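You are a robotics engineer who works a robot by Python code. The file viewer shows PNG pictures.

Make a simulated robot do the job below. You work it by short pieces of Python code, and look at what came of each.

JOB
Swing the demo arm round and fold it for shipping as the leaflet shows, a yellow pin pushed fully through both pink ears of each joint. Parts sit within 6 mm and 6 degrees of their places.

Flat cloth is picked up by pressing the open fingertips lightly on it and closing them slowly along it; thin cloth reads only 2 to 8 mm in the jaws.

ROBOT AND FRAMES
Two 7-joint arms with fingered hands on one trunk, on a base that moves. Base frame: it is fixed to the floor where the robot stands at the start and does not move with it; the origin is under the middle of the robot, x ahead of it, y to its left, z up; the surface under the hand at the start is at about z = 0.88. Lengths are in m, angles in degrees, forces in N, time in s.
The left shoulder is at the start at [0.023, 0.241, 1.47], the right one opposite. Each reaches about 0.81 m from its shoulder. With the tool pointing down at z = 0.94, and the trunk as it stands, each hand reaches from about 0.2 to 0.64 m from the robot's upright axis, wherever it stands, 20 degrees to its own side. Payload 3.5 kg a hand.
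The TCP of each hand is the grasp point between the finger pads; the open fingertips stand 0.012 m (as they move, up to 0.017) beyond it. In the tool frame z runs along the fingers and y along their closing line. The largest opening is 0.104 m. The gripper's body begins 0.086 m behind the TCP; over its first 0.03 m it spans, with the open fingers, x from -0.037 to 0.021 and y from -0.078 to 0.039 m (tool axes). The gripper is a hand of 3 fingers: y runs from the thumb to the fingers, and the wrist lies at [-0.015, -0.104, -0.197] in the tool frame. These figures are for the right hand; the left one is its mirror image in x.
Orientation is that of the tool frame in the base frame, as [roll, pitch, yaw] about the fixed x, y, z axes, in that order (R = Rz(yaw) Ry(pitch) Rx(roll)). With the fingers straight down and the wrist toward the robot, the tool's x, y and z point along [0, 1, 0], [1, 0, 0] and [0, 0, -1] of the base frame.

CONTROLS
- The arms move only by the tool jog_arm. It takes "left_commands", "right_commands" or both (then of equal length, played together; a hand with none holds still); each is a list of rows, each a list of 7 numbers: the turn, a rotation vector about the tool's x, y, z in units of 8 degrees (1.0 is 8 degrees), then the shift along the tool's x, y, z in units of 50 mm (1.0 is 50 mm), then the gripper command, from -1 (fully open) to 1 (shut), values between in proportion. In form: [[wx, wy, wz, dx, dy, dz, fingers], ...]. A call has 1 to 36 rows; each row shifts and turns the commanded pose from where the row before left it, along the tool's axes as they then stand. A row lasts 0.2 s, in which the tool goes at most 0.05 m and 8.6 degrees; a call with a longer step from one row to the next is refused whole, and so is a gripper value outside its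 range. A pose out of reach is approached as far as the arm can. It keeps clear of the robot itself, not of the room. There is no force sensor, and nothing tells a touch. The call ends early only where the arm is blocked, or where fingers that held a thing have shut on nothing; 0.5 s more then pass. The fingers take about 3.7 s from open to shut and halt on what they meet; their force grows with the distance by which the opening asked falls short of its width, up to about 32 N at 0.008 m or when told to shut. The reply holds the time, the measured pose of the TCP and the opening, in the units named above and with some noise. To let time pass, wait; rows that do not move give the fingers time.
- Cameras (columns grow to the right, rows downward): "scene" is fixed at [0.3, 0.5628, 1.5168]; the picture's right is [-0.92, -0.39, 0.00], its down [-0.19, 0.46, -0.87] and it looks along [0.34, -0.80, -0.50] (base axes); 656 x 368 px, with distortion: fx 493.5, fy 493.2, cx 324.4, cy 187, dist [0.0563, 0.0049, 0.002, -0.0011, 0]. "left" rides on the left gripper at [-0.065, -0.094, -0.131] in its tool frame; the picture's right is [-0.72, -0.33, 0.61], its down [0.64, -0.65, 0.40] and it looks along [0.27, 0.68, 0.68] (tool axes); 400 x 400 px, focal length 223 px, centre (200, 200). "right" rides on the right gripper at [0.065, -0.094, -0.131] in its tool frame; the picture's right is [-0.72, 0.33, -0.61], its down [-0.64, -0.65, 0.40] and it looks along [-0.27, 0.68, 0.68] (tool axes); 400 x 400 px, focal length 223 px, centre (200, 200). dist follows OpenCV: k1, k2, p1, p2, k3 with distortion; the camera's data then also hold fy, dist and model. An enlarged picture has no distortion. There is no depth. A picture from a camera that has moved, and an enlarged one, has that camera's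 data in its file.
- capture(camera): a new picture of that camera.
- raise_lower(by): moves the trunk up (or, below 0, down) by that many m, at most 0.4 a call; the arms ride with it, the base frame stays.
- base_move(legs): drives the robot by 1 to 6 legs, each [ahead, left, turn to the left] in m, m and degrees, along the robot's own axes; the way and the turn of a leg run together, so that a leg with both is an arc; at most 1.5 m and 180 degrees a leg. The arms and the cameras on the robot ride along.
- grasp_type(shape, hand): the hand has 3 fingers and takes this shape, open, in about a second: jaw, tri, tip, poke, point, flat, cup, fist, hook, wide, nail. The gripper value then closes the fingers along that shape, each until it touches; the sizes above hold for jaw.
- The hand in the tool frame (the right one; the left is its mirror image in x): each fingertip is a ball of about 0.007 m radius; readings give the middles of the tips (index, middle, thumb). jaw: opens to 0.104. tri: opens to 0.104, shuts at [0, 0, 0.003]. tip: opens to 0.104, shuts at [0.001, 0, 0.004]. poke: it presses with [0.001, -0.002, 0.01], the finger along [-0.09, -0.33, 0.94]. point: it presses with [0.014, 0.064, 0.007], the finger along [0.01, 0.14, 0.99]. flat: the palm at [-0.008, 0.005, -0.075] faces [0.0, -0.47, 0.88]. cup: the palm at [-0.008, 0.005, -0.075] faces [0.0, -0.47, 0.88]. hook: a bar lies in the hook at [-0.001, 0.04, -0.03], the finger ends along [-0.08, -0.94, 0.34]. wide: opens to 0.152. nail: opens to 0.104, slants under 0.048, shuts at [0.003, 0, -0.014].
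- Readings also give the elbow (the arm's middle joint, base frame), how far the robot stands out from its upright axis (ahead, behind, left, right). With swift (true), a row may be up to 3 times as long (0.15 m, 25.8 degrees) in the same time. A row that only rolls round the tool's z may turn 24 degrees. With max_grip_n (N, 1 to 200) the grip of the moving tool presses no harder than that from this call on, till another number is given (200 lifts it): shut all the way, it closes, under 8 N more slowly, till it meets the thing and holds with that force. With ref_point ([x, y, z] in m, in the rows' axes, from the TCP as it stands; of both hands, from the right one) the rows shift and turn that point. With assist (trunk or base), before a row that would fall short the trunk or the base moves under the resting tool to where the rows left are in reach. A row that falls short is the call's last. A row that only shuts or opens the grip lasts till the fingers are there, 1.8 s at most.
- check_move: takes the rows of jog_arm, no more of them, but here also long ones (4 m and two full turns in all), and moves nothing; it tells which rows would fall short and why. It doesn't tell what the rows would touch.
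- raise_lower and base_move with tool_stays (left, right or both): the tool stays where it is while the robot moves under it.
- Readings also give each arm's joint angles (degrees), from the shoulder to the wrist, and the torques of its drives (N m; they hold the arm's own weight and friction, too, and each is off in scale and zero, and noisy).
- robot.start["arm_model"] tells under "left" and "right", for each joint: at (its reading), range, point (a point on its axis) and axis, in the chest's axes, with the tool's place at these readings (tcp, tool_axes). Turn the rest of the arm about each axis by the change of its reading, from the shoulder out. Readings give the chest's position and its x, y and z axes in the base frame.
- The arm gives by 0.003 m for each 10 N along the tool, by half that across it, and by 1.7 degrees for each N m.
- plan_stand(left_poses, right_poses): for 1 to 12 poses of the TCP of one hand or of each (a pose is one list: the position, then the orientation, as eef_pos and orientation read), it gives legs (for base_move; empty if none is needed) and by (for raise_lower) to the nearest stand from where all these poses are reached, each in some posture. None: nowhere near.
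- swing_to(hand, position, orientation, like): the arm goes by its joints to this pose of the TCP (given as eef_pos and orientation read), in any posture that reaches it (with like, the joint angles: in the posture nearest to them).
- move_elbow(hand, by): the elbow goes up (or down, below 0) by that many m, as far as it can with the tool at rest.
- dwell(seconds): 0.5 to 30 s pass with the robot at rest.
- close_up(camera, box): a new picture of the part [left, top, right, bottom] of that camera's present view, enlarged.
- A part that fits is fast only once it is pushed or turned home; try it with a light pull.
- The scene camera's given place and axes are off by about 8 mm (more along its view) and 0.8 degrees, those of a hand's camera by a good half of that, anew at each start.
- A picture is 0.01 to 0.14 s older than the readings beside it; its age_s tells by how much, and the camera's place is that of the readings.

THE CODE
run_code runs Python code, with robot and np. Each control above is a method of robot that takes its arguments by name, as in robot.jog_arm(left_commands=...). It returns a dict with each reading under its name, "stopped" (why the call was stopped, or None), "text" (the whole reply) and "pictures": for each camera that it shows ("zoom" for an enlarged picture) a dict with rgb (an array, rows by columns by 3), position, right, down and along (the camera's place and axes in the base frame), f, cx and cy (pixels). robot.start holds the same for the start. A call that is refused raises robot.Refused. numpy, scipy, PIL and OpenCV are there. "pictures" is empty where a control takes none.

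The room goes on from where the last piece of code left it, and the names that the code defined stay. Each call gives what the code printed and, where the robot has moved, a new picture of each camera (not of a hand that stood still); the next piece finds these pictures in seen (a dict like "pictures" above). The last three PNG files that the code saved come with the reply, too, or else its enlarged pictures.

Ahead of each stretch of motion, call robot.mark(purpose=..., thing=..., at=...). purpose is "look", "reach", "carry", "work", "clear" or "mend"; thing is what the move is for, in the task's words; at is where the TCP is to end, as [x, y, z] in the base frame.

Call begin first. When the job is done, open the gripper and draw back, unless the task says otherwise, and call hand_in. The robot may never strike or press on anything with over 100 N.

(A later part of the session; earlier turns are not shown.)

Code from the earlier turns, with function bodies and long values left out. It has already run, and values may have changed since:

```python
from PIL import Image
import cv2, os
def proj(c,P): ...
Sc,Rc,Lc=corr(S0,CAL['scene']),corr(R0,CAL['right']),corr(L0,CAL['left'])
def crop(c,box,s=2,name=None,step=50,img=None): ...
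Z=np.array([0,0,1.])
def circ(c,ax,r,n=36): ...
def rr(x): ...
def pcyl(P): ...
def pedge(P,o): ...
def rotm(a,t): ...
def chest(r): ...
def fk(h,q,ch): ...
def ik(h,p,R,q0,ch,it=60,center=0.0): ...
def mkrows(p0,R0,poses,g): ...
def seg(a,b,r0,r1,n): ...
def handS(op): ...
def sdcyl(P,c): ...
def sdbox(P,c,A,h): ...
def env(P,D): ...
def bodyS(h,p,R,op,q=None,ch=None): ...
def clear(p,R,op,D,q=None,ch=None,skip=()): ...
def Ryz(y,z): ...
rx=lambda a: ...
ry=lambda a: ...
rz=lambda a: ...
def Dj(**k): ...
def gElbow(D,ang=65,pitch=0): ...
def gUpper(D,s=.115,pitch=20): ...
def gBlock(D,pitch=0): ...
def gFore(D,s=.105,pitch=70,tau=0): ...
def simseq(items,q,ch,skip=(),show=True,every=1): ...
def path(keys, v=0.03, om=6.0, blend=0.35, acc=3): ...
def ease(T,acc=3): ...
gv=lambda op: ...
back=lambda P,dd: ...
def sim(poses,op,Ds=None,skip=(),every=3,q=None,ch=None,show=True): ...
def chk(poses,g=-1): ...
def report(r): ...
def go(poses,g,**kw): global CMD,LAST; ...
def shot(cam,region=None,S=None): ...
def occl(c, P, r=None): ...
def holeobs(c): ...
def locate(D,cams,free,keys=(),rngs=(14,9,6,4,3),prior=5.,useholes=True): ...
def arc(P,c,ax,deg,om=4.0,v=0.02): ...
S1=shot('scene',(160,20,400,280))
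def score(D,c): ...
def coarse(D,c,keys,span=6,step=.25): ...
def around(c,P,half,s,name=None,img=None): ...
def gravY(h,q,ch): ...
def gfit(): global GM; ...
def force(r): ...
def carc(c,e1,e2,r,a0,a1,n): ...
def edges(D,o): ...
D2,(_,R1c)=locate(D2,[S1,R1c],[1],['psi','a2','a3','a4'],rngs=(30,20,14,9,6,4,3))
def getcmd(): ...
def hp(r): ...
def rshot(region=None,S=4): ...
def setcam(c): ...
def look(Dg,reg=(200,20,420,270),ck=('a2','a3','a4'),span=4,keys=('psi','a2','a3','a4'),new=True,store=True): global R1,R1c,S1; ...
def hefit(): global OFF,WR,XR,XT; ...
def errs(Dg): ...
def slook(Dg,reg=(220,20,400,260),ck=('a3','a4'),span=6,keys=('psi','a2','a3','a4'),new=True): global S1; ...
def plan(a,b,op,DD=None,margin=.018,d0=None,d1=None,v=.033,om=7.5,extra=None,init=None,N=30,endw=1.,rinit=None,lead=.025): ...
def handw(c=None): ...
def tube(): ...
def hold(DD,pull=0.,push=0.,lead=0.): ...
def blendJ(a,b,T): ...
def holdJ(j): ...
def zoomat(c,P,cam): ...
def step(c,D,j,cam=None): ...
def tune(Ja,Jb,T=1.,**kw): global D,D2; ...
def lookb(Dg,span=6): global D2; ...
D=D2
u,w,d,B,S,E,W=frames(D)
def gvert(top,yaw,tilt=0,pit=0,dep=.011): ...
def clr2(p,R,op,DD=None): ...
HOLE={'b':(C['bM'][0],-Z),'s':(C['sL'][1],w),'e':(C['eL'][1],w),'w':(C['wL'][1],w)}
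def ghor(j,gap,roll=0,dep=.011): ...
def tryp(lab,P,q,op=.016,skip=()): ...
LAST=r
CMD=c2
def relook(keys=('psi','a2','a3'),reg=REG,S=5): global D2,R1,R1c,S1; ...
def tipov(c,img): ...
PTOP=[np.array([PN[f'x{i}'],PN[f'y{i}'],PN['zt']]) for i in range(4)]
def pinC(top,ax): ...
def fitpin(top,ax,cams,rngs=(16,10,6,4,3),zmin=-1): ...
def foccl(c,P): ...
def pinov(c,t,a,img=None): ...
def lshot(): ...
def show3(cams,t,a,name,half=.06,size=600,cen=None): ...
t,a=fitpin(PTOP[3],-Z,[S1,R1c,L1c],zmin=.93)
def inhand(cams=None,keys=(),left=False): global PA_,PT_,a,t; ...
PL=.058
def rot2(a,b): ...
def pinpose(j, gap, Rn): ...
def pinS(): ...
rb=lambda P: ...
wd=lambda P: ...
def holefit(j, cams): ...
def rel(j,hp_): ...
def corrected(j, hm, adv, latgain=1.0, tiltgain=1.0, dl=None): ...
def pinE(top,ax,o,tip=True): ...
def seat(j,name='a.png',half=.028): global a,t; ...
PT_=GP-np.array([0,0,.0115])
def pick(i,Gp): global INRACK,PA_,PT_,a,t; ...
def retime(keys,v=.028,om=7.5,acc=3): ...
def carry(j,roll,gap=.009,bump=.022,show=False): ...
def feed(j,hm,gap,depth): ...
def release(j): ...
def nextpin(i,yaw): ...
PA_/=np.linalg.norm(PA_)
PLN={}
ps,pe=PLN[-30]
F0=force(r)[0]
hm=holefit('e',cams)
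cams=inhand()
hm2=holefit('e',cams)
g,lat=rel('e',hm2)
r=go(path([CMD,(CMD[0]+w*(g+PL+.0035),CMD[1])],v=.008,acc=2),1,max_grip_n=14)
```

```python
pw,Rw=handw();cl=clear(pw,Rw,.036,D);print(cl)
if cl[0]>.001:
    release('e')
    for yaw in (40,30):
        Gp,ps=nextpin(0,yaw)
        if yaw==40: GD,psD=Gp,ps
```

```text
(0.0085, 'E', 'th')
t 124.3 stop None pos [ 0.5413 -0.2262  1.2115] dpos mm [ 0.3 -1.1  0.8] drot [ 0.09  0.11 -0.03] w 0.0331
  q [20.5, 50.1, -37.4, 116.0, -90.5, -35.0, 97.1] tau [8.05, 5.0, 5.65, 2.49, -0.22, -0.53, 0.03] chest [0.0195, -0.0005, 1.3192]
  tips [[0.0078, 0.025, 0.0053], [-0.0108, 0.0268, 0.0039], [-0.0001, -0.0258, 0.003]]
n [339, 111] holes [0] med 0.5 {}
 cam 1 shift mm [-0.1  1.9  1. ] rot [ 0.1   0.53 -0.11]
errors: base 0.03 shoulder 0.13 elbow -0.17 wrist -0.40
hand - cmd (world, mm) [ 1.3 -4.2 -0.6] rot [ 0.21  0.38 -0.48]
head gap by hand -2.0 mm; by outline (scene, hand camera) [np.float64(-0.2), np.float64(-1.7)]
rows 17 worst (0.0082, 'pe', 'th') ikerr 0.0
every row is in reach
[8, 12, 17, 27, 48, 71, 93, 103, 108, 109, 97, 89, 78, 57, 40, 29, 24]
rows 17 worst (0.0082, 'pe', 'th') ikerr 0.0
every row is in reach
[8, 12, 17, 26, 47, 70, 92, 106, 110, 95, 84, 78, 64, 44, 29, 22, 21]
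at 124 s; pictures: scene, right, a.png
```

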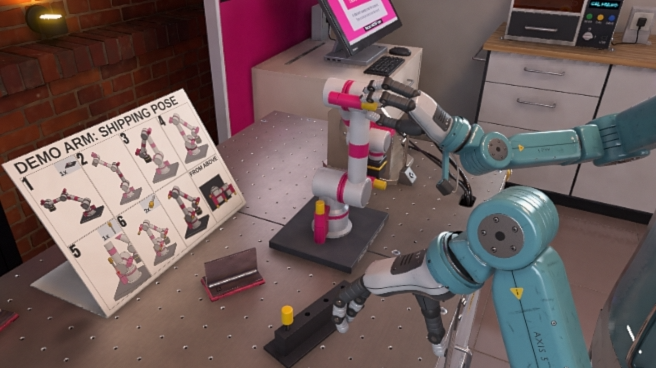

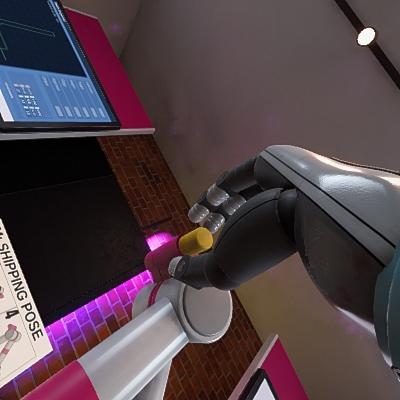

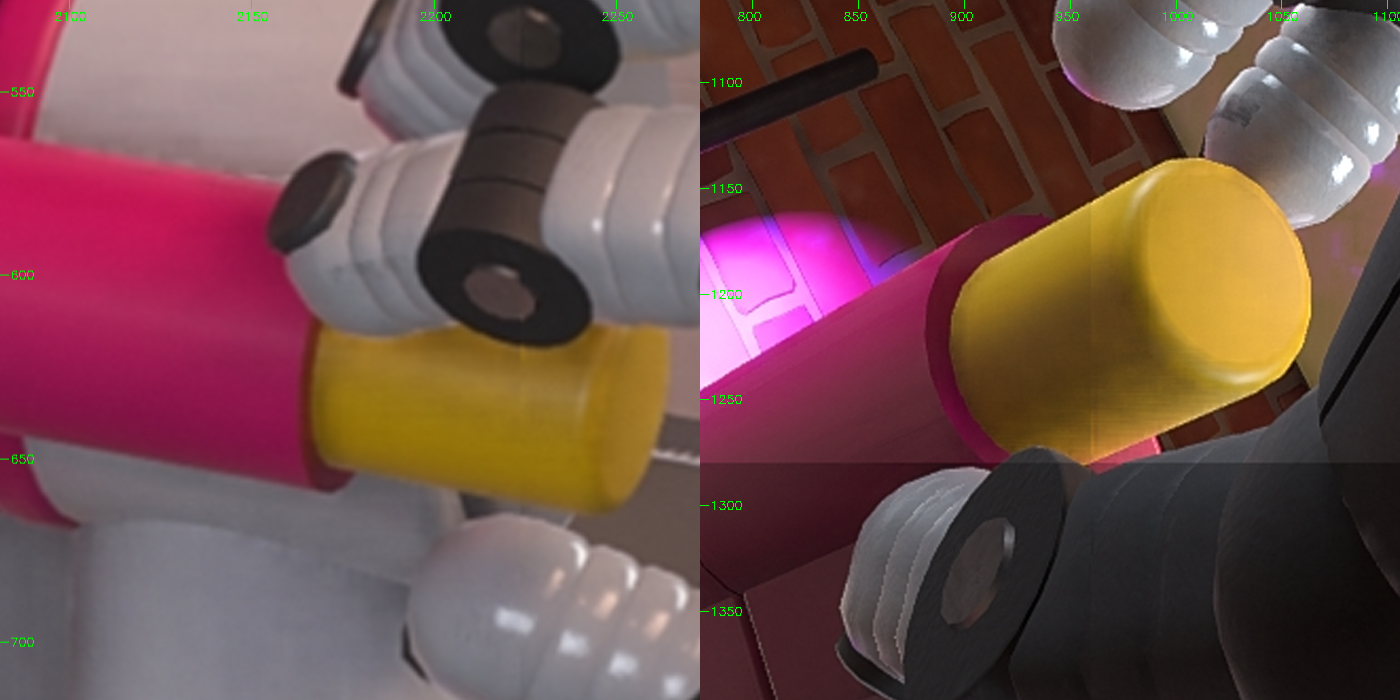

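```python
print(clear(*GD,.036,D),clear(*psD[-1],.036,D),clear(*psD[-3],.036,D))
q=sim(psD,.036,every=2,show=True)
robot.mark(purpose='reach',thing='yellow pin for the wrist',at=rb(GD)[0].tolist())
r=go([rb(P) for P in psD],gv(.036));relook(keys=())
```

```text
(0.009, 'pin0', 'idx') (0.024, 'pin0', 'idx') (0.0407, 'pin0', 'idx')
0 [ 0.535 -0.228  1.211] [ 19.  51. -37. 117. -90. -36.  97.] err 0.0 reach 0.352 (0.0082, 'pe', 'th')
2 [ 0.509 -0.213  1.202] [ 15.  52. -36. 125. -80. -35.  86.] err 0.0 reach 0.321 (0.0172, 'pe', 'mid')
4 [ 0.519 -0.171  1.172] [ 24.  49. -44. 127. -48. -37.  60.] err 0.0 reach 0.31 (0.0488, 'pe', 'mid')
6 [ 0.529 -0.129  1.14 ] [ 36.  45. -54. 126. -24. -46.  46.] err 0.0 reach 0.317 (0.0935, 'pe', 'mid')
8 [ 0.539 -0.088  1.107] [ 46.  38. -60. 120.  -5. -53.  38.] err 0.0 reach 0.341 (0.1085, 'pe', 'wrist')
10 [ 0.549 -0.047  1.077] [ 54.  30. -64. 110.  12. -58.  34.] err 0.0 reach 0.381 (0.0973, 'left', 'cam')
12 [ 0.559 -0.004  1.047] [ 60.  20. -66.  95.  28. -60.  28.] err 0.0 reach 0.435 (0.0781, 'pin0', 'idx')
14 [0.569 0.035 1.016] [ 65.   9. -67.  74.  43. -60.  20.] err 0.0 reach 0.498 (0.0407, 'pin0', 'idx')
16 [0.572 0.046 0.997] [ 66.   5. -67.  64.  48. -58.  15.] err 0.0 reach 0.522 (0.024, 'pin0', 'idx')
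rows 17 worst (0.0082, 'pe', 'th') ikerr 0.0
t 128.2 stop None pos [0.5706 0.0511 0.9969] dpos mm [-0.2  0.9  0.5] drot [-0.01 -0.14  0.  ] w 0.0331
  q [64.5, 4.1, -65.7, 64.6, 45.8, -59.2, 14.7] tau [15.95, -2.46, 5.14, 1.64, 0.07, 0.6, -0.02] chest [0.0203, 0.0013, 1.3198]
  tips [[0.0078, 0.025, 0.0053], [-0.0108, 0.0268, 0.0039], [-0.0001, -0.0258, 0.003]]
n [198, 0] holes [42] med 0.31 {}
 cam 1 shift mm [ 0.9 -0.3  1.4] rot [-0.02  0.12 -0.02]
errors: base 0.03 shoulder 0.13 elbow -0.17 wrist -0.40
hand - cmd (world, mm) [ 1.3 -3.4  0.6] rot [ 0.04 -0.25 -0.33]
at 128 s; pictures: scene, right, 2876_zoom.png, 2877_zoom.png, 2878_zoom.png
```

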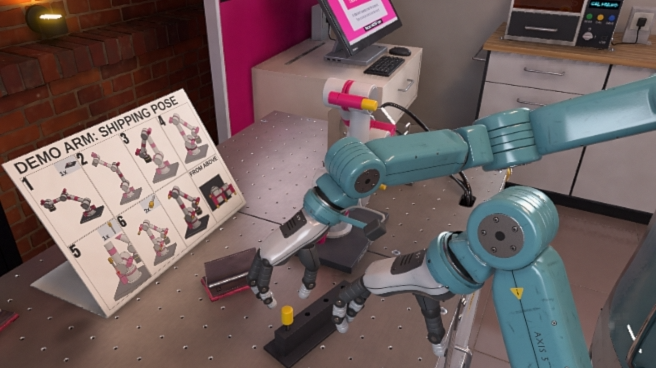

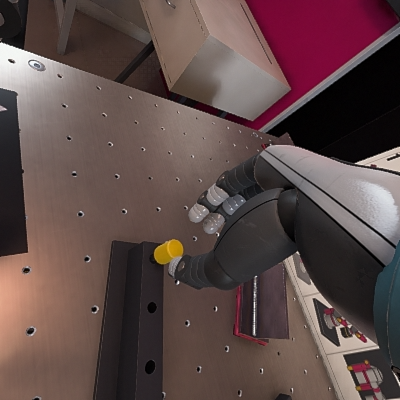

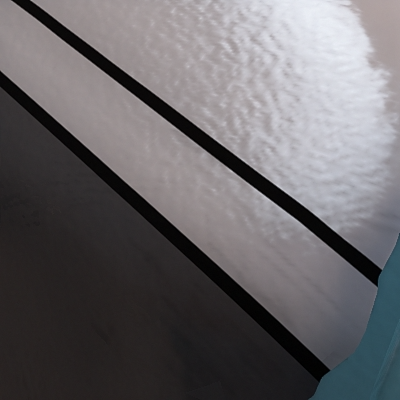

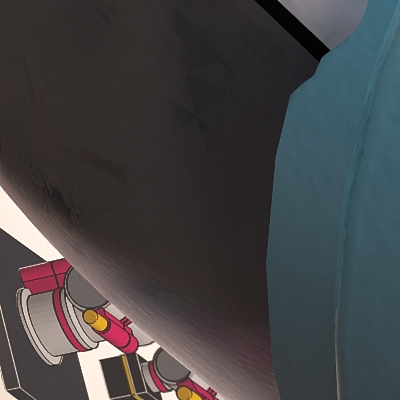

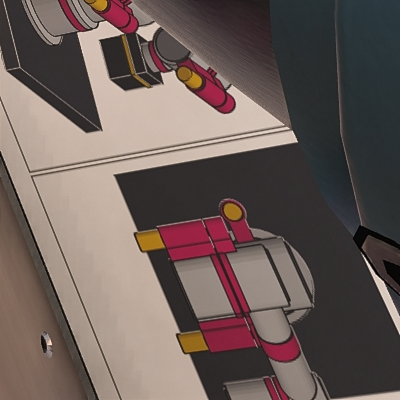

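```python
t,a=fitpin(PTOP[0],-Z,[S1,R1c],zmin=.93);print(PTOP[0],t)
if np.linalg.norm(t-PTOP[0])<.0015:
    OL=np.array([.0013,-.0034,.0004])
    pick(0,GD);print(PT_,PA_)
```

```text
pin fit n [90, 65] med 0.45 sd [0.05 0.03 0.08 0.21 0.19] top [0.5728 0.0469 0.967 ] ax [ 0.0029  0.0043 -1.    ] | in tool top [-0.3  0.5 30. ] ax [0.0038 0.0012 1.    ]
[0.5731 0.0467 0.9668] [0.5728 0.0469 0.967 ]
t 131.5 stop None pos [0.5707 0.0506 0.9584] dpos mm [-0.3  0.7  0. ] drot [-0.08 -0.06 -0.  ] w 0.0118
  q [62.5, 3.1, -68.3, 59.8, 45.8, -53.5, 13.6] tau [15.31, -2.27, 5.12, 2.08, 0.01, 0.64, 0.0] chest [0.0204, 0.0014, 1.3194]
  tips [[0.0058, 0.0123, 0.0036], [-0.0114, 0.0108, 0.0037], [-0.0003, -0.0146, 0.0029]]
n [245, 0] holes [37] med 0.5 {}
 cam 1 shift mm [ 1.2 -0.4  1.3] rot [-0.09  0.12 -0.02]
errors: base 0.03 shoulder 0.13 elbow -0.17 wrist -0.40
hand - cmd (world, mm) [ 1.5 -3.6  0.2] rot [ 0.01 -0.14 -0.35]
n [34] holes [19] med 0.1 {}
 cam 0 shift mm [0.4 0.3 1.8] rot [-0.06  0.19 -0.07]
pin fit n [57, 43, 51] med 0.4 sd [0.07 0.03 0.08 0.21 0.18] top [0.5726 0.0458 0.9669] ax [ 0.0175  0.0116 -0.9998] | in tool top [-0.5 -0.2 -8.3] ax [-0.0008  0.0188  0.9998]
[-0.0005 -0.0002 -0.0083] [-0.0008  0.0188  0.9998]
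at 131 s; pictures: scene, right, a.png
```

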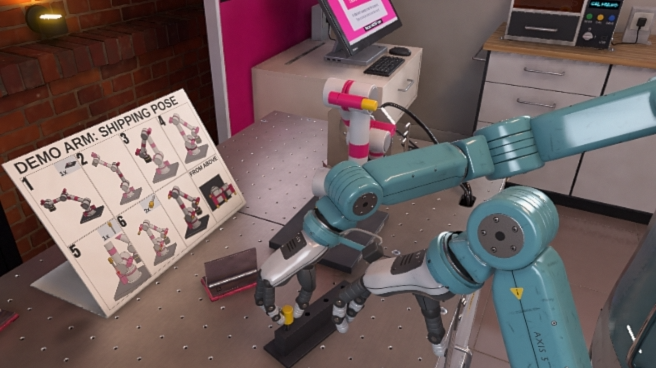

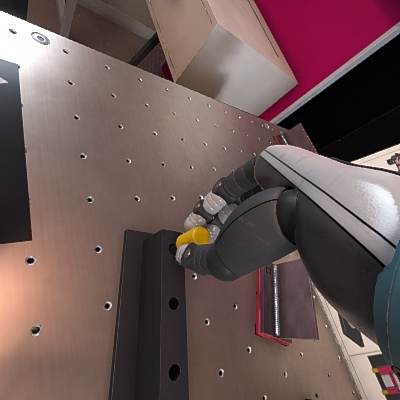

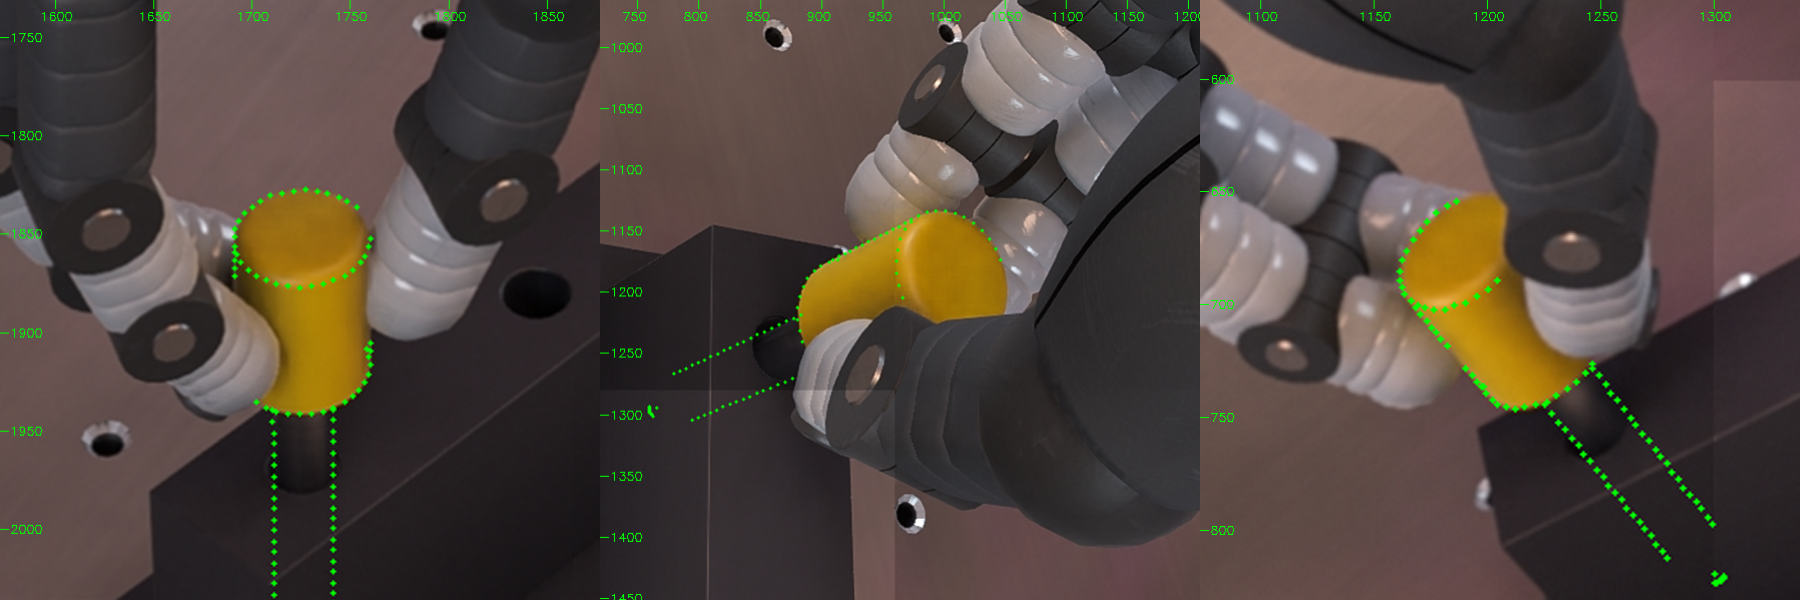

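```python
PA_=np.array([-.02,.008,1.]);PA_/=np.linalg.norm(PA_)
PLN={}
for roll in (0,-30,-60,-75,-90):
    print('--- roll',roll)
    ps,pe=carry('w',roll);PLN[roll]=(ps,pe);print(len(ps),ps[-1][0],pe[0]);print([(int(1000*c[0]),)+tuple(c[1:]) for c in [clear(*P,.012,D) for P in ps[::2]]])
    q=sim(ps+[pe],.012,every=5,show=True)
```

```text
--- roll 0
rows 24 worst (0.0293, 'rack', 'idx') ikerr 0.0001
rows 5 worst (0.0053, 'wL', 'th') ikerr 0.0
every row is in reach
pin clearance [-14, -14, 6, 27, 37, 46, 53, 61, 67, 73, 82, 91, 68, 48, 32, 24, 24, 30, 36, 19, 16, 13, 10, 8]
24 [ 0.4609 -0.4264  1.0852] [ 0.5277 -0.4306  1.0852]
[(29, 'rack', 'idx'), (42, 'left', 'cam'), (73, 'left', 'cam'), (94, 'pe', 'wrist'), (95, 'pe', 'wrist'), (89, 'pe', 'mid'), (77, 'pe', 'mid'), (71, 'U', 'mid'), (76, 'U', 'mid'), (77, 'W', 'mid'), (76, 'W', 'mid'), (55, 'table', 'wrist')]
0 [0.572 0.046 0.965] [ 63.   4. -68.  61.  47. -54.  13.] err 0.0 reach 0.529 (0.0293, 'rack', 'idx')
5 [ 0.554 -0.014  1.044] [ 61.  22. -65.  94.  36. -61.  29.] err 0.0 reach 0.438 (0.0939, 'left', 'cam')
10 [ 0.508 -0.135  1.063] [ 37.  48. -55. 124.   2. -48.  49.] err 0.0 reach 0.325 (0.0895, 'pe', 'mid')
15 [ 0.467 -0.259  1.073] [-10.  54. -19. 125. -61. -26.  95.] err 0.0 reach 0.318 (0.0713, 'U', 'mid')
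20 [ 0.456 -0.386  1.082] [ -18.   51.  -11.  103. -119.  -50.  158.] err 0.0 reach 0.406 (0.0766, 'W', 'mid')
24 [ 0.528 -0.431  1.085] [   5.   45.  -21.   79. -125.  -58.  170.] err 0.0 reach 0.485 (0.0053, 'wL', 'th')
rows 25 worst (0.0053, 'wL', 'th') ikerr 0.0001
--- roll -30
rows 24 worst (0.0292, 'rack', 'idx') ikerr 0.0
rows 5 worst (0.0053, 'wL', 'th') ikerr 0.0
every row is in reach
pin clearance [-14, -14, 5, 26, 37, 45, 53, 61, 67, 73, 84, 85, 62, 42, 28, 24, 24, 31, 33, 19, 16, 13, 10, 8]
24 [ 0.4609 -0.4264  1.0849] [ 0.5277 -0.4306  1.0849]
[(29, 'rack', 'idx'), (42, 'left', 'cam'), (72, 'left', 'cam'), (96, 'pe', 'wrist'), (95, 'pe', 'wrist'), (100, 'pe', 'palm'), (86, 'pe', 'mid'), (74, 'U', 'mid'), (75, 'U', 'mid'), (79, 'W', 'mid'), (76, 'W', 'mid'), (62, 'table', 'cam')]
0 [0.572 0.046 0.965] [ 63.   4. -68.  61.  47. -54.  13.] err 0.0 reach 0.529 (0.0292, 'rack', 'idx')
5 [ 0.554 -0.013  1.044] [ 63.  21. -66.  93.  37. -62.  25.] err 0.0 reach 0.442 (0.0936, 'left', 'cam')
10 [ 0.507 -0.134  1.063] [ 45.  49. -61. 123.   9. -51.  38.] err 0.0 reach 0.326 (0.1008, 'pe', 'palm')
15 [ 0.467 -0.258  1.072] [  1.  67. -33. 127. -55. -29.  82.] err 0.0 reach 0.309 (0.0722, 'U', 'mid')
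20 [ 0.456 -0.385  1.081] [ -15.   69.  -22.  103. -116.  -54.  140.] err 0.0 reach 0.405 (0.0765, 'W', 'mid')
24 [ 0.528 -0.431  1.085] [   9.   57.  -31.   77. -133.  -59.  157.] err 0.0 reach 0.49 (0.0053, 'wL', 'th')
rows 25 worst (0.0053, 'wL', 'th') ikerr 0.0
--- roll -60
rows 24 worst (0.0293, 'rack', 'idx') ikerr 0.0
rows 5 worst (0.0053, 'wL', 'th') ikerr 0.0
every row is in reach
pin clearance [-14, -14, 5, 26, 37, 46, 54, 61, 68, 74, 86, 77, 55, 36, 25, 24, 24, 31, 30, 19, 16, 14, 10, 8]
24 [ 0.4609 -0.4266  1.0846] [ 0.5277 -0.4308  1.0846]
[(29, 'rack', 'idx'), (42, 'left', 'cam'), (72, 'left', 'cam'), (97, 'pe', 'wrist'), (94, 'pe', 'wrist'), (101, 'pe', 'wrist'), (92, 'S', 'th'), (76, 'U', 'mid'), (75, 'U', 'mid'), (81, 'W', 'mid'), (76, 'W', 'mid'), (64, 'posn', 'palm')]
0 [0.572 0.046 0.965] [ 63.   4. -68.  61.  47. -54.  13.] err 0.0 reach 0.529 (0.0293, 'rack', 'idx')
5 [ 0.554 -0.013  1.044] [ 64.  20. -67.  91.  39. -63.  22.] err 0.0 reach 0.447 (0.0942, 'left', 'cam')
10 [ 0.507 -0.134  1.063] [ 52.  49. -66. 123.  17. -54.  26.] err 0.0 reach 0.329 (0.1013, 'pe', 'wrist')
15 [ 0.467 -0.258  1.072] [ 20.  75. -50. 130. -37. -29.  56.] err 0.0 reach 0.298 (0.0731, 'U', 'mid')
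20 [ 0.456 -0.386  1.081] [  -0.   85.  -43.  107. -112.  -51.  120.] err 0.0 reach 0.391 (0.0765, 'W', 'mid')
24 [ 0.528 -0.431  1.085] [  15.   69.  -43.   81. -137.  -52.  141.] err 0.0 reach 0.479 (0.0053, 'wL', 'th')
rows 25 worst (0.0053, 'wL', 'th') ikerr 0.0
--- roll -75
rows 24 worst (0.0293, 'rack', 'idx') ikerr 0.0001
rows 5 worst (0.0053, 'wL', 'th') ikerr 0.0
every row is in reach
pin clearance [-14, -14, 5, 27, 37, 46, 54, 62, 69, 77, 90, 74, 52, 34, 25, 24, 26, 33, 27, 18, 16, 14, 10, 8]
24 [ 0.4609 -0.4267  1.0845] [ 0.5277 -0.431   1.0845]
[(29, 'rack', 'idx'), (42, 'left', 'cam'), (72, 'left', 'cam'), (97, 'left', 'cam'), (94, 'pe', 'wrist'), (99, 'pe', 'wrist'), (93, 'S', 'th'), (77, 'U', 'mid'), (75, 'U', 'mid'), (82, 'W', 'mid'), (76, 'W', 'mid'), (64, 'posn', 'palm')]
0 [0.572 0.046 0.965] [ 63.   4. -68.  61.  47. -54.  13.] err 0.0 reach 0.529 (0.0293, 'rack', 'idx')
5 [ 0.553 -0.013  1.045] [ 65.  20. -68.  91.  41. -64.  20.] err 0.0 reach 0.449 (0.0938, 'left', 'cam')
10 [ 0.506 -0.134  1.065] [ 56.  48. -68. 122.  21. -57.  20.] err 0.0 reach 0.33 (0.0992, 'pe', 'wrist')
15 [ 0.467 -0.258  1.075] [ 32.  77. -60. 132. -22. -30.  38.] err 0.0 reach 0.291 (0.0736, 'U', 'mid')
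20 [ 0.456 -0.386  1.082] [  11.   89.  -54.  110. -111.  -44.  110.] err 0.0 reach 0.379 (0.0763, 'W', 'mid')
24 [ 0.528 -0.431  1.084] [  21.   75.  -50.   84. -139.  -46.  132.] err 0.0 reach 0.468 (0.0053, 'wL', 'th')
rows 25 worst (0.0053, 'wL', 'th') ikerr 0.0001
--- roll -90
rows 24 worst (0.0293, 'rack', 'idx') ikerr 0.0001
rows 5 worst (-0.001, 'posn', 'cam') ikerr 0.0
every row is in reach
pin clearance [-14, -14, 6, 27, 37, 46, 54, 61, 68, 77, 91, 70, 48, 31, 24, 24, 26, 33, 25, 18, 15, 14, 10, 8]
24 [ 0.4608 -0.4269  1.0844] [ 0.5277 -0.4311  1.0844]
[(29, 'rack', 'idx'), (42, 'left', 'cam'), (72, 'left', 'cam'), (97, 'left', 'cam'), (95, 'pe', 'wrist'), (97, 'pe', 'wrist'), (92, 'S', 'th'), (78, 'U', 'mid'), (74, 'U', 'mid'), (79, 'ps', 'idx'), (76, 'W', 'mid'), (67, 'posn', 'palm')]
0 [0.572 0.046 0.965] [ 63.   4. -68.  61.  47. -54.  13.] err 0.0 reach 0.529 (0.0293, 'rack', 'idx')
5 [ 0.552 -0.014  1.044] [ 66.  20. -68.  90.  42. -65.  18.] err 0.0 reach 0.451 (0.0933, 'pe', 'fore')
10 [ 0.505 -0.135  1.064] [ 60.  47. -70. 122.  26. -59.  14.] err 0.0 reach 0.334 (0.0974, 'pe', 'wrist')
15 [ 0.467 -0.259  1.074] [ 43.  77. -68. 133.  -7. -32.  18.] err 0.0 reach 0.287 (0.0737, 'U', 'mid')
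20 [ 0.456 -0.386  1.082] [  23.   92.  -63.  114. -110.  -34.   99.] err 0.0 reach 0.365 (0.076, 'W', 'mid')
24 [ 0.528 -0.431  1.084] [  29.   80.  -59.   89. -141.  -38.  124.] err 0.0 reach 0.454 (-0.001, 'posn', 'cam')
rows 25 worst (-0.001, 'posn', 'cam') ikerr 0.0001
at 131 s; pictures: scene
```

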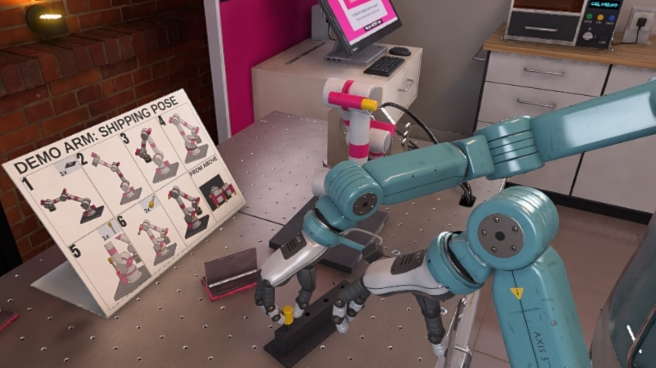

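```python
def iscam(v): return isinstance(v,dict) and 'rgb' in v and 'position' in v
for k,v in list(globals().items()):
    if iscam(v): print(k,v['rgb'].shape,np.round(v['position'],3),np.round(v['along'],2))
    elif isinstance(v,(list,tuple)) and len(v) and all(iscam(x) for x in v): print(k,'list',[(x['rgb'].shape,np.round(x['position'],3).tolist()) for x in v])
    elif isinstance(v,dict) and len(v) and all(iscam(x) for x in v.values()): print(k,'dict',[(kk,x['rgb'].shape,np.round(x['position'],3).tolist()) for kk,x in v.items()])
```

```text
seen dict [('scene', (368, 656, 3), [0.3, 0.563, 1.517]), ('right', (400, 400, 3), [0.457, 0.04, 1.09]), ('left', (400, 400, 3), [0.298, 0.054, 1.189])]
S0 (2208, 3936, 3) [0.3   0.563 1.517] [ 0.34 -0.8  -0.5 ]
tiles list [((373, 656, 3), [0.3, 0.563, 1.517]), ((373, 656, 3), [0.3, 0.563, 1.517]), ((373, 656, 3), [0.3, 0.563, 1.517]), ((373, 656, 3), [0.3, 0.563, 1.517]), ((373, 656, 3), [0.3, 0.563, 1.517]), ((373, 656, 3), [0.3, 0.563, 1.517]), ((373, 656, 3), [0.3, 0.563, 1.517]), ((373, 656, 3), [0.3, 0.563, 1.517]), ((373, 656, 3), [0.3, 0.563, 1.517]), ((373, 656, 3), [0.3, 0.563, 1.517]), ((373, 656, 3), [0.3, 0.563, 1.517]), ((373, 656, 3), [0.3, 0.563, 1.517]), ((373, 656, 3), [0.3, 0.563, 1.517]), ((373, 656, 3), [0.3, 0.563, 1.517]), ((373, 656, 3), [0.3, 0.563, 1.517]), ((373, 656, 3), [0.3, 0.563, 1.517]), ((373, 656, 3), [0.3, 0.563, 1.517]), ((373, 656, 3), [0.3, 0.563, 1.517]), ((373, 656, 3), [0.3, 0.563, 1.517]), ((373, 656, 3), [0.3, 0.563, 1.517]), ((373, 656, 3), [0.3, 0.563, 1.517]), ((373, 656, 3), [0.3, 0.563, 1.517]), ((373, 656, 3), [0.3, 0.563, 1.517]), ((373, 656, 3), [0.3, 0.563, 1.517]), ((373, 656, 3), [0.3, 0.563, 1.517]), ((373, 656, 3), [0.3, 0.563, 1.517]), ((373, 656, 3), [0.3, 0.563, 1.517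]), ((373, 656, 3), [0.3, 0.563, 1.517]), ((373, 656, 3), [0.3, 0.563, 1.517]), ((373, 656, 3), [0.3, 0.563, 1.517]), ((373, 656, 3), [0.3, 0.563, 1.517]), ((373, 656, 3), [0.3, 0.563, 1.517]), ((373, 656, 3), [0.3, 0.563, 1.517]), ((373, 656, 3), [0.3, 0.563, 1.517]), ((373, 656, 3), [0.3, 0.563, 1.517]), ((373, 656, 3), [0.3, 0.563, 1.517])]
R0 (2000, 2000, 3) [ 0.299 -0.152  1.385] [ 0.68 -0.27 -0.68]
L0 (2000, 2000, 3) [0.298 0.053 1.34 ] [ 0.68  0.27 -0.68]
Sc (2208, 3936, 3) [0.309 0.555 1.518] [ 0.32 -0.8  -0.5 ]
Rc (2000, 2000, 3) [ 0.292 -0.154  1.388] [ 0.68 -0.27 -0.68]
Lc (2000, 2000, 3) [0.305 0.058 1.334] [ 0.68  0.27 -0.68]
mp dict [(139908676732160, (2208, 3936, 3), [0.309, 0.555, 1.518]), (139908676734912, (2000, 2000, 3), [0.292, -0.154, 1.388]), (139908819030080, (2000, 2000, 3), [0.305, 0.058, 1.334])]
RZ (400, 400, 3) [ 0.292 -0.154  1.388] [ 0.68 -0.27 -0.68]
S1 (2208, 3936, 3) [0.309 0.555 1.518] [ 0.32 -0.8  -0.5 ]
R1 (2000, 2000, 3) [0.453 0.034 1.092] [ 0.7   0.23 -0.68]
S1c (2208, 3936, 3) [0.309 0.555 1.518] [ 0.32 -0.8  -0.5 ]
R1c (2000, 2000, 3) [0.453 0.033 1.095] [ 0.7   0.23 -0.68]
z1 (400, 400, 3) [ 0.448 -0.432  1.151] [ 0.44  0.88 -0.16]
z2 (400, 400, 3) [ 0.448 -0.432  1.151] [ 0.44  0.88 -0.16]
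L1 (2000, 2000, 3) [0.305 0.06  1.184] [ 0.68  0.27 -0.68]
L1c (2000, 2000, 3) [0.306 0.06  1.184] [ 0.68  0.27 -0.68]
cams list [((2208, 3936, 3), [0.309, 0.555, 1.518]), ((2000, 2000, 3), [0.373, -0.213, 1.094])]
at 131 s; pictures: none, as the robot has not moved
```

```python
A=crop(Sc,(2100,500,3200,1400),1.0,None,100);B_=crop(Rc,(0,0,2000,2000),.45,None,200)
Image.fromarray(np.hstack([A,B_])).save('a.png')
```

```text
at 131 s; pictures: a.png
```

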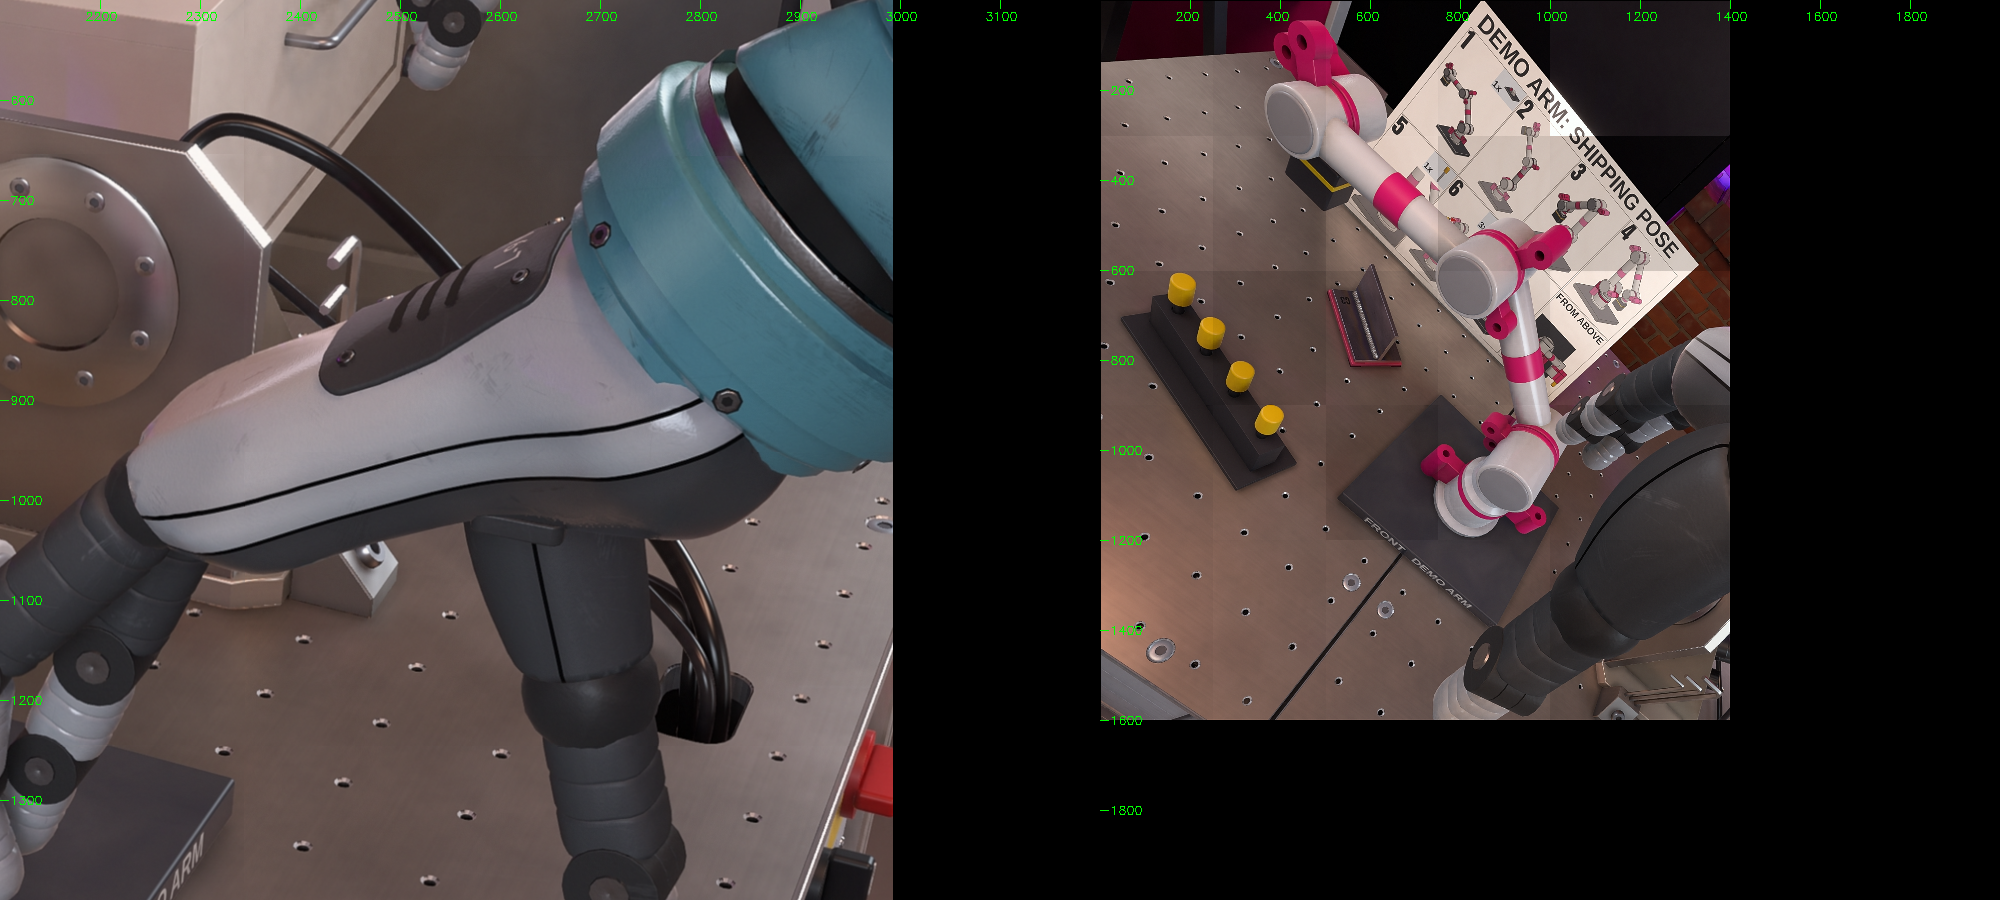

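```python
def onz(c,u,v,z):
    d=c['along']+c['right']*(u-c['cx'])/c['f']+c['down']*(v-c['cy'])/c['f'];return c['position']+d*(z-c['position'][2])/d[2]
for nm,(u,v,z) in dict(grommet=(2805,1205,.879),clamp=(2470,1115,.879),foot=(2350,1108,.879),estop=(2975,1250,.86),edge=(2990,1150,.879),edge2=(2900,1390,.879),cabletop=(2330,620,1.0),cabletop2=(2330,620,1.08),cablemid=(2560,770,.98),cablemid2=(2560,770,1.03)).items(): print(nm,onz(Sc,u,v,z).round(3))
for roll in (0,-30,-60):
    ps,pe=PLN[roll];q=sim(ps+[pe],.012,show=False)
    H,nm=bodyS('right',*pe,.012,q,chest(LAST))
    for n_ in ('cam','wrist','palm','fore'):
        hh=H[np.array(nm)==n_];print(roll,n_,hh[[0,-1]].round(3).tolist())
```

```text
grommet [ 0.369 -0.546  0.879]
clamp [ 0.514 -0.563  0.879]
foot [ 0.563 -0.548  0.879]
estop [ 0.3   -0.571  0.86 ]
edge [ 0.302 -0.623  0.879]
edge2 [ 0.316 -0.425  0.879]
cabletop [ 0.656 -0.806  1.   ]
cabletop2 [ 0.603 -0.596  1.08 ]
cablemid [ 0.519 -0.715  0.98 ]
cablemid2 [ 0.5   -0.597  1.03 ]
rows 25 worst (0.0053, 'wL', 'th') ikerr 0.0001
0 cam [[0.384, -0.394, 1.001, 0.02], [0.391, -0.357, 0.984, 0.027]]
0 wrist [[0.387, -0.44, 1.026, 0.04], [0.329, -0.437, 0.983, 0.055]]
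0 palm [[0.437, -0.441, 1.111, 0.014], [0.42, -0.421, 1.028, 0.02]]
0 fore [[0.329, -0.437, 0.982, 0.045], [0.075, -0.446, 1.1, 0.055]]
rows 25 worst (0.0053, 'wL', 'th') ikerr 0.0
-30 cam [[0.381, -0.44, 0.999, 0.02], [0.387, -0.416, 0.965, 0.027]]
-30 wrist [[0.385, -0.467, 1.043, 0.04], [0.326, -0.486, 1.006, 0.055]]
-30 palm [[0.438, -0.426, 1.115, 0.014], [0.418, -0.45, 1.034, 0.02]]
-30 fore [[0.326, -0.486, 1.005, 0.045], [0.083, -0.483, 1.144, 0.055]]
rows 25 worst (0.0053, 'wL', 'th') ikerr 0.0
-60 cam [[0.378, -0.481, 1.019, 0.02], [0.383, -0.477, 0.978, 0.027]]
-60 wrist [[0.384, -0.482, 1.071, 0.04], [0.324, -0.516, 1.05, 0.055]]
-60 palm [[0.439, -0.411, 1.111, 0.014], [0.416, -0.472, 1.054, 0.02]]
-60 fore [[0.324, -0.517, 1.05, 0.045], [0.088, -0.514, 1.2, 0.055]]
at 131 s; pictures: none, as the robot has not moved
```

```python
ps,pe=PLN[-30]
robot.mark(purpose='carry',thing='yellow pin to the wrist ears',at=rb(ps[-1])[0].tolist())
r=go([rb(P) for P in ps],1);F0=force(r)[0]
cams=inhand();hm=holefit('w',cams);g,lat=rel('w',hm);show3(cams,t,a,'a.png',.06,800,cen=t+a*.05)
```

```text
t 136.7 stop None pos [ 0.459  -0.4233  1.0866] dpos mm [-0.6 -0.3  2.1] drot [ 0.09 -0.02  0.21] w 0.0105
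  q [-8.2, 64.9, -26.5, 90.5, -124.4, -65.3, 148.1] tau [4.64, 8.7, 5.56, 1.35, 0.25, -0.74, -0.02] chest [0.0204, 0.0014, 1.3196]
  tips [[0.0059, 0.0116, 0.004], [-0.0111, 0.0096, 0.0038], [-0.0003, -0.0146, 0.0029]]
n [413, 385] holes [0] med 0.52 {}
 cam 1 shift mm [-1.5  0.9 -0.1] rot [ 0.04  0.15 -0.08]
errors: base 0.03 shoulder 0.13 elbow -0.17 wrist -0.40
hand - cmd (world, mm) [-1.3 -3.4  0.4] rot [ 0.24  0.02 -0.12]
pin fit n [95, 91] med 0.48 sd [0.08 0.04 0.07 0.06 0.06] top [ 0.4505 -0.4266  1.0853] ax [ 0.9969 -0.0763 -0.0202] | in tool top [-0.7 -0.1 -7.8] ax [-0.0198 -0.0145  0.9997]
mouth shift [-0.81  0.27 -0.51] [77, 65] 0.03
tip gap 10.2 mm, head gap 68.2 mm tip off [-0.1  -1.52 -0.89] at mouth [-0.1  -1.66 -1.1 ] tilt [ 0.07  1.16 -0.75]
at 137 s; pictures: scene, right, a.png
```

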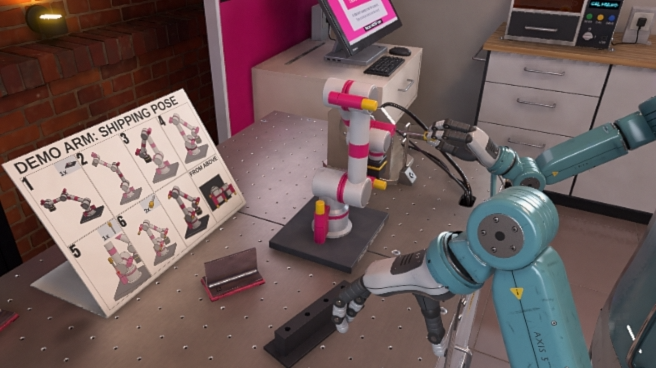

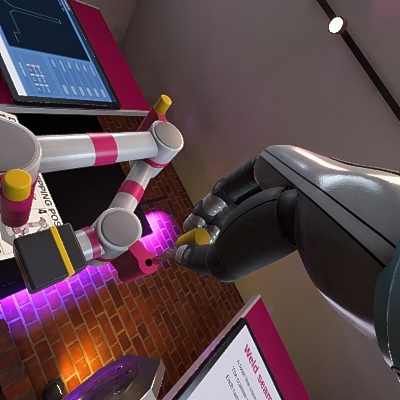

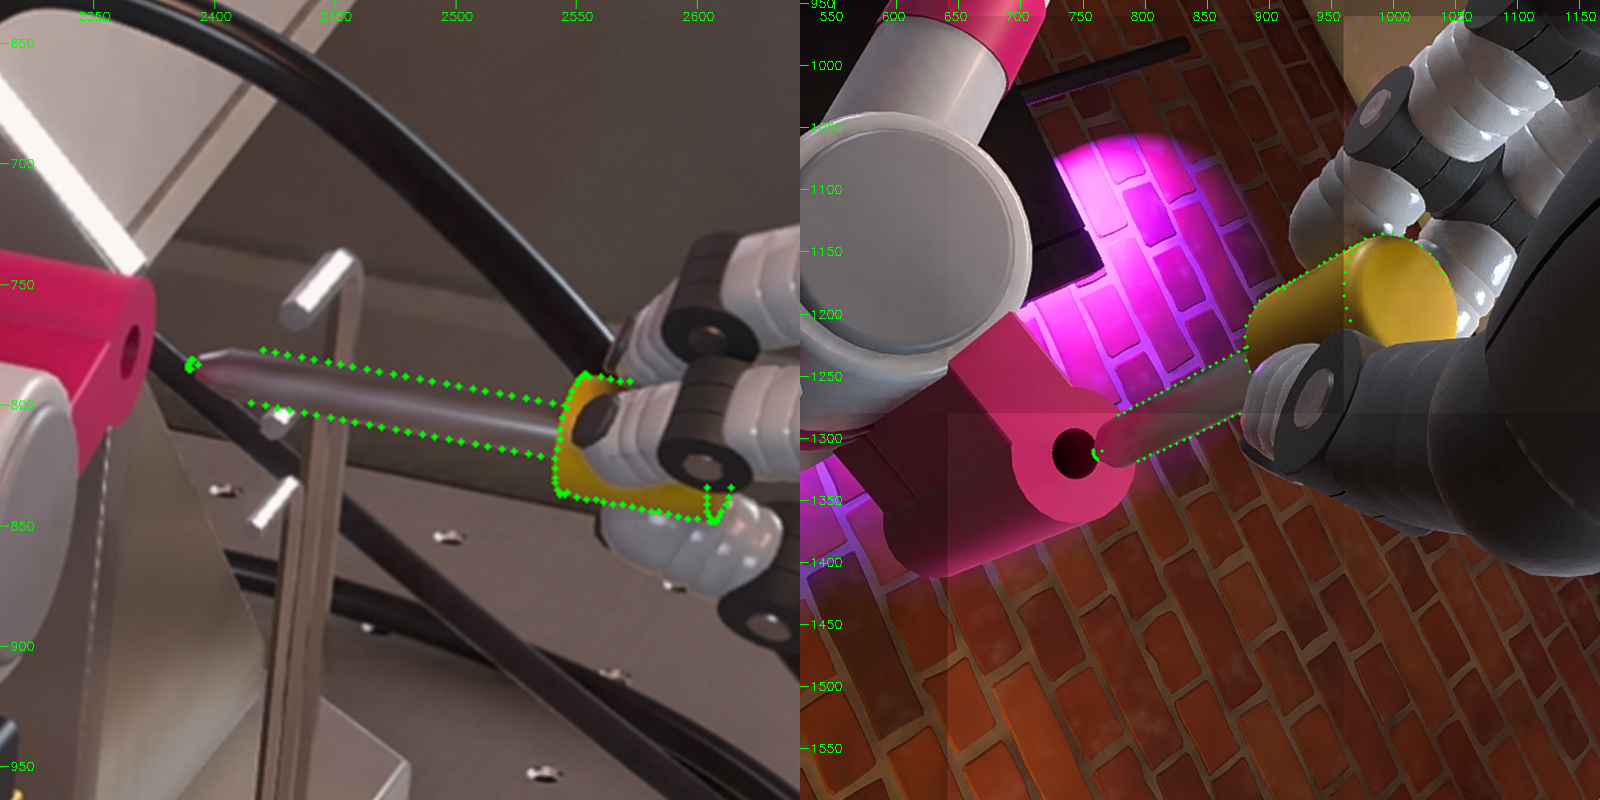

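```python
print(step(S1,D,'w','scene'));print(step(R1c,D,'w','right'))
ims=[]
for c in cams:
    im=c['rgb'].copy()
    for r_ in (.0042,.0115):
        for uv in proj(c,circ(hm,w,r_,24)[0]): im[int(round(uv[1])),int(round(uv[0]))]=(0,255,0)
    cen=hm+w*.02;h=.035*c['f']/((cen-c['position'])@c['along']);ims.append(cv2.resize(around(c,cen,h,400/h,None,im),(800,800)))
Image.fromarray(np.hstack(ims)).save('a.png')
```

```text
w sens mm/deg 0.64 angle by two outlines [-0.54, -0.62]
[[[ 88  73  70]
  [ 87  73  70]
  [ 87  73  70]
  ...
  [146 135 139]
  [145 134 139]
  [145 134 139]]

 [[ 88  73  70]
  [ 87  73  70]
  [ 87  73  70]
  ...
  [146 135 139]
  [145 134 139]
  [145 134 139]]

 [[ 88  73  70]
  [ 87  73  70]
  [ 87  73  70]
  ...
  [146 135 139]
  [145 134 139]
  [145 134 139]]

 ...

 [[188 164 159]
  [188 164 159]
  [188 163 158]
  ...
  [164 151 152]
  [164 150 152]
  [163 150 151]]

 [[188 164 159]
  [188 164 159]
  [188 163 158]
  ...
  [164 151 152]
  [164 151 152]
  [163 150 151]]

 [[188 164 159]
  [188 164 158]
  [188 163 158]
  ...
  [164 151 152]
  [164 151 152]
  [163 150 151]]]
w sens mm/deg 0.25 angle by two outlines [-0.36, -0.33]
[[[166  33  82]
  [165  33  81]
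  [164  33  81]
  ...
  [ 62  22  31]
  [ 63  23  32]
  [ 63  23  32]]

 [[166  32  81]
  [165  33  81]
  [164  33  81]
  ...
  [ 62  22  31]
  [ 62  22  31]
  [ 62  22  31]]

 [[166  33  82]
  [164  33  81]
  [163  33  81]
  ...
  [ 62  22  31]
  [ 62  22  31]
  [ 62  22  31]]

 ...

 [[ 88  56  53]
  [ 86  56  54]
  [ 85  56  55]
  ...
  [ 85  31  17]
  [ 84  30  17]
  [ 84  30  17]]

 [[ 87  55  52]
  [ 86  55  54]
  [ 85  56  55]
  ...
  [ 85  30  17]
  [ 85  30  17]
  [ 85  30  17]]

 [[ 87  55  51]
  [ 85  55  53]
  [ 85  56  54]
  ...
  [ 85  30  16]
  [ 85  30  17]
  [ 85  30  17]]]
at 137 s; pictures: a.png
```

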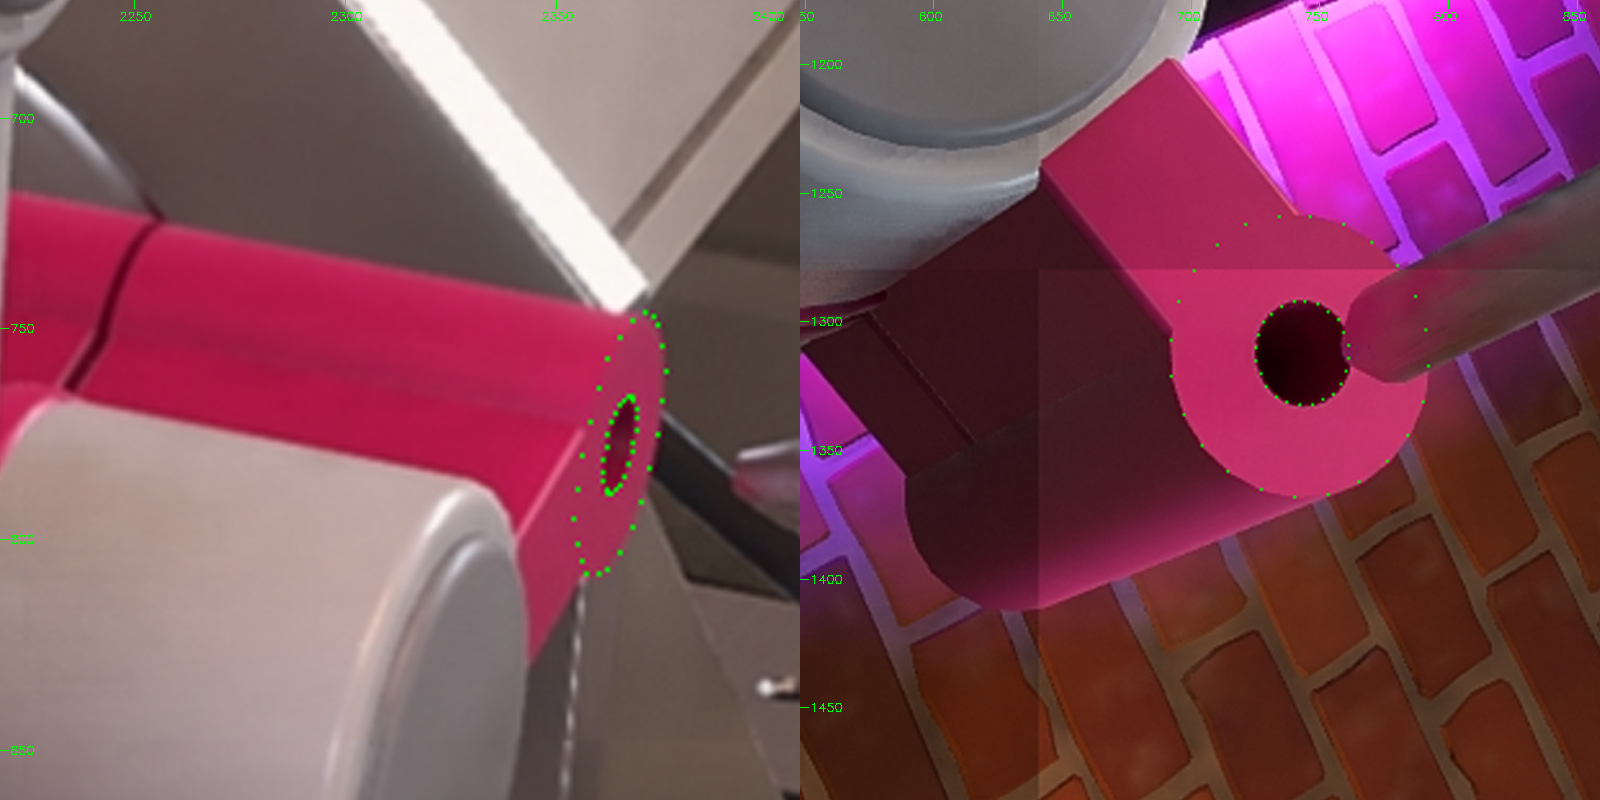

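```python
feed('w',hm,g,.030)
cams=inhand();hm2=holefit('w',cams);g,lat=rel('w',hm2);show3(cams,t,a,'a.png',.06,800,cen=t+a*.05)
```

```text
t 138.5 stop None pos [ 0.4995 -0.4256  1.0842] dpos mm [-0.2 -0.6  0.3] drot [0.12 0.01 0.01] w 0.0106
  q [3.6, 59.5, -30.7, 81.3, -130.0, -62.6, 153.9] tau [5.41, 9.14, 5.63, 1.24, 0.39, -0.56, -0.03] chest [0.0205, 0.0015, 1.3196]
  tips [[0.0059, 0.0116, 0.004], [-0.0113, 0.01, 0.0035], [-0.0003, -0.0146, 0.0029]]
force [ 0.  -0.4 -0.7]
n [404, 356] holes [0] med 0.59 {}
 cam 1 shift mm [-1.1  1.2  0.1] rot [ 0.11  0.11 -0.18]
errors: base 0.03 shoulder 0.13 elbow -0.17 wrist -0.40
hand - cmd (world, mm) [-0.7 -3.8 -1.2] rot [ 0.27  0.05 -0.5 ]
pin fit n [68, 57] med 0.49 sd [0.08 0.04 0.07 0.18 0.14] top [ 0.4912 -0.4292  1.0828] ax [ 0.9984 -0.0514  0.0231] | in tool top [-0.8 -0.3 -7.7] ax [-0.0156  0.0152  0.9998]
mouth shift [-0.79  0.38 -0.69] [62, 52] 0.49
tip gap -30.6 mm, head gap 27.4 mm tip off [0.02 0.38 0.35] at mouth [ 0.    0.02 -0.36] tilt [-0.08 -1.32  0.68]
at 139 s; pictures: scene, right, a.png
```

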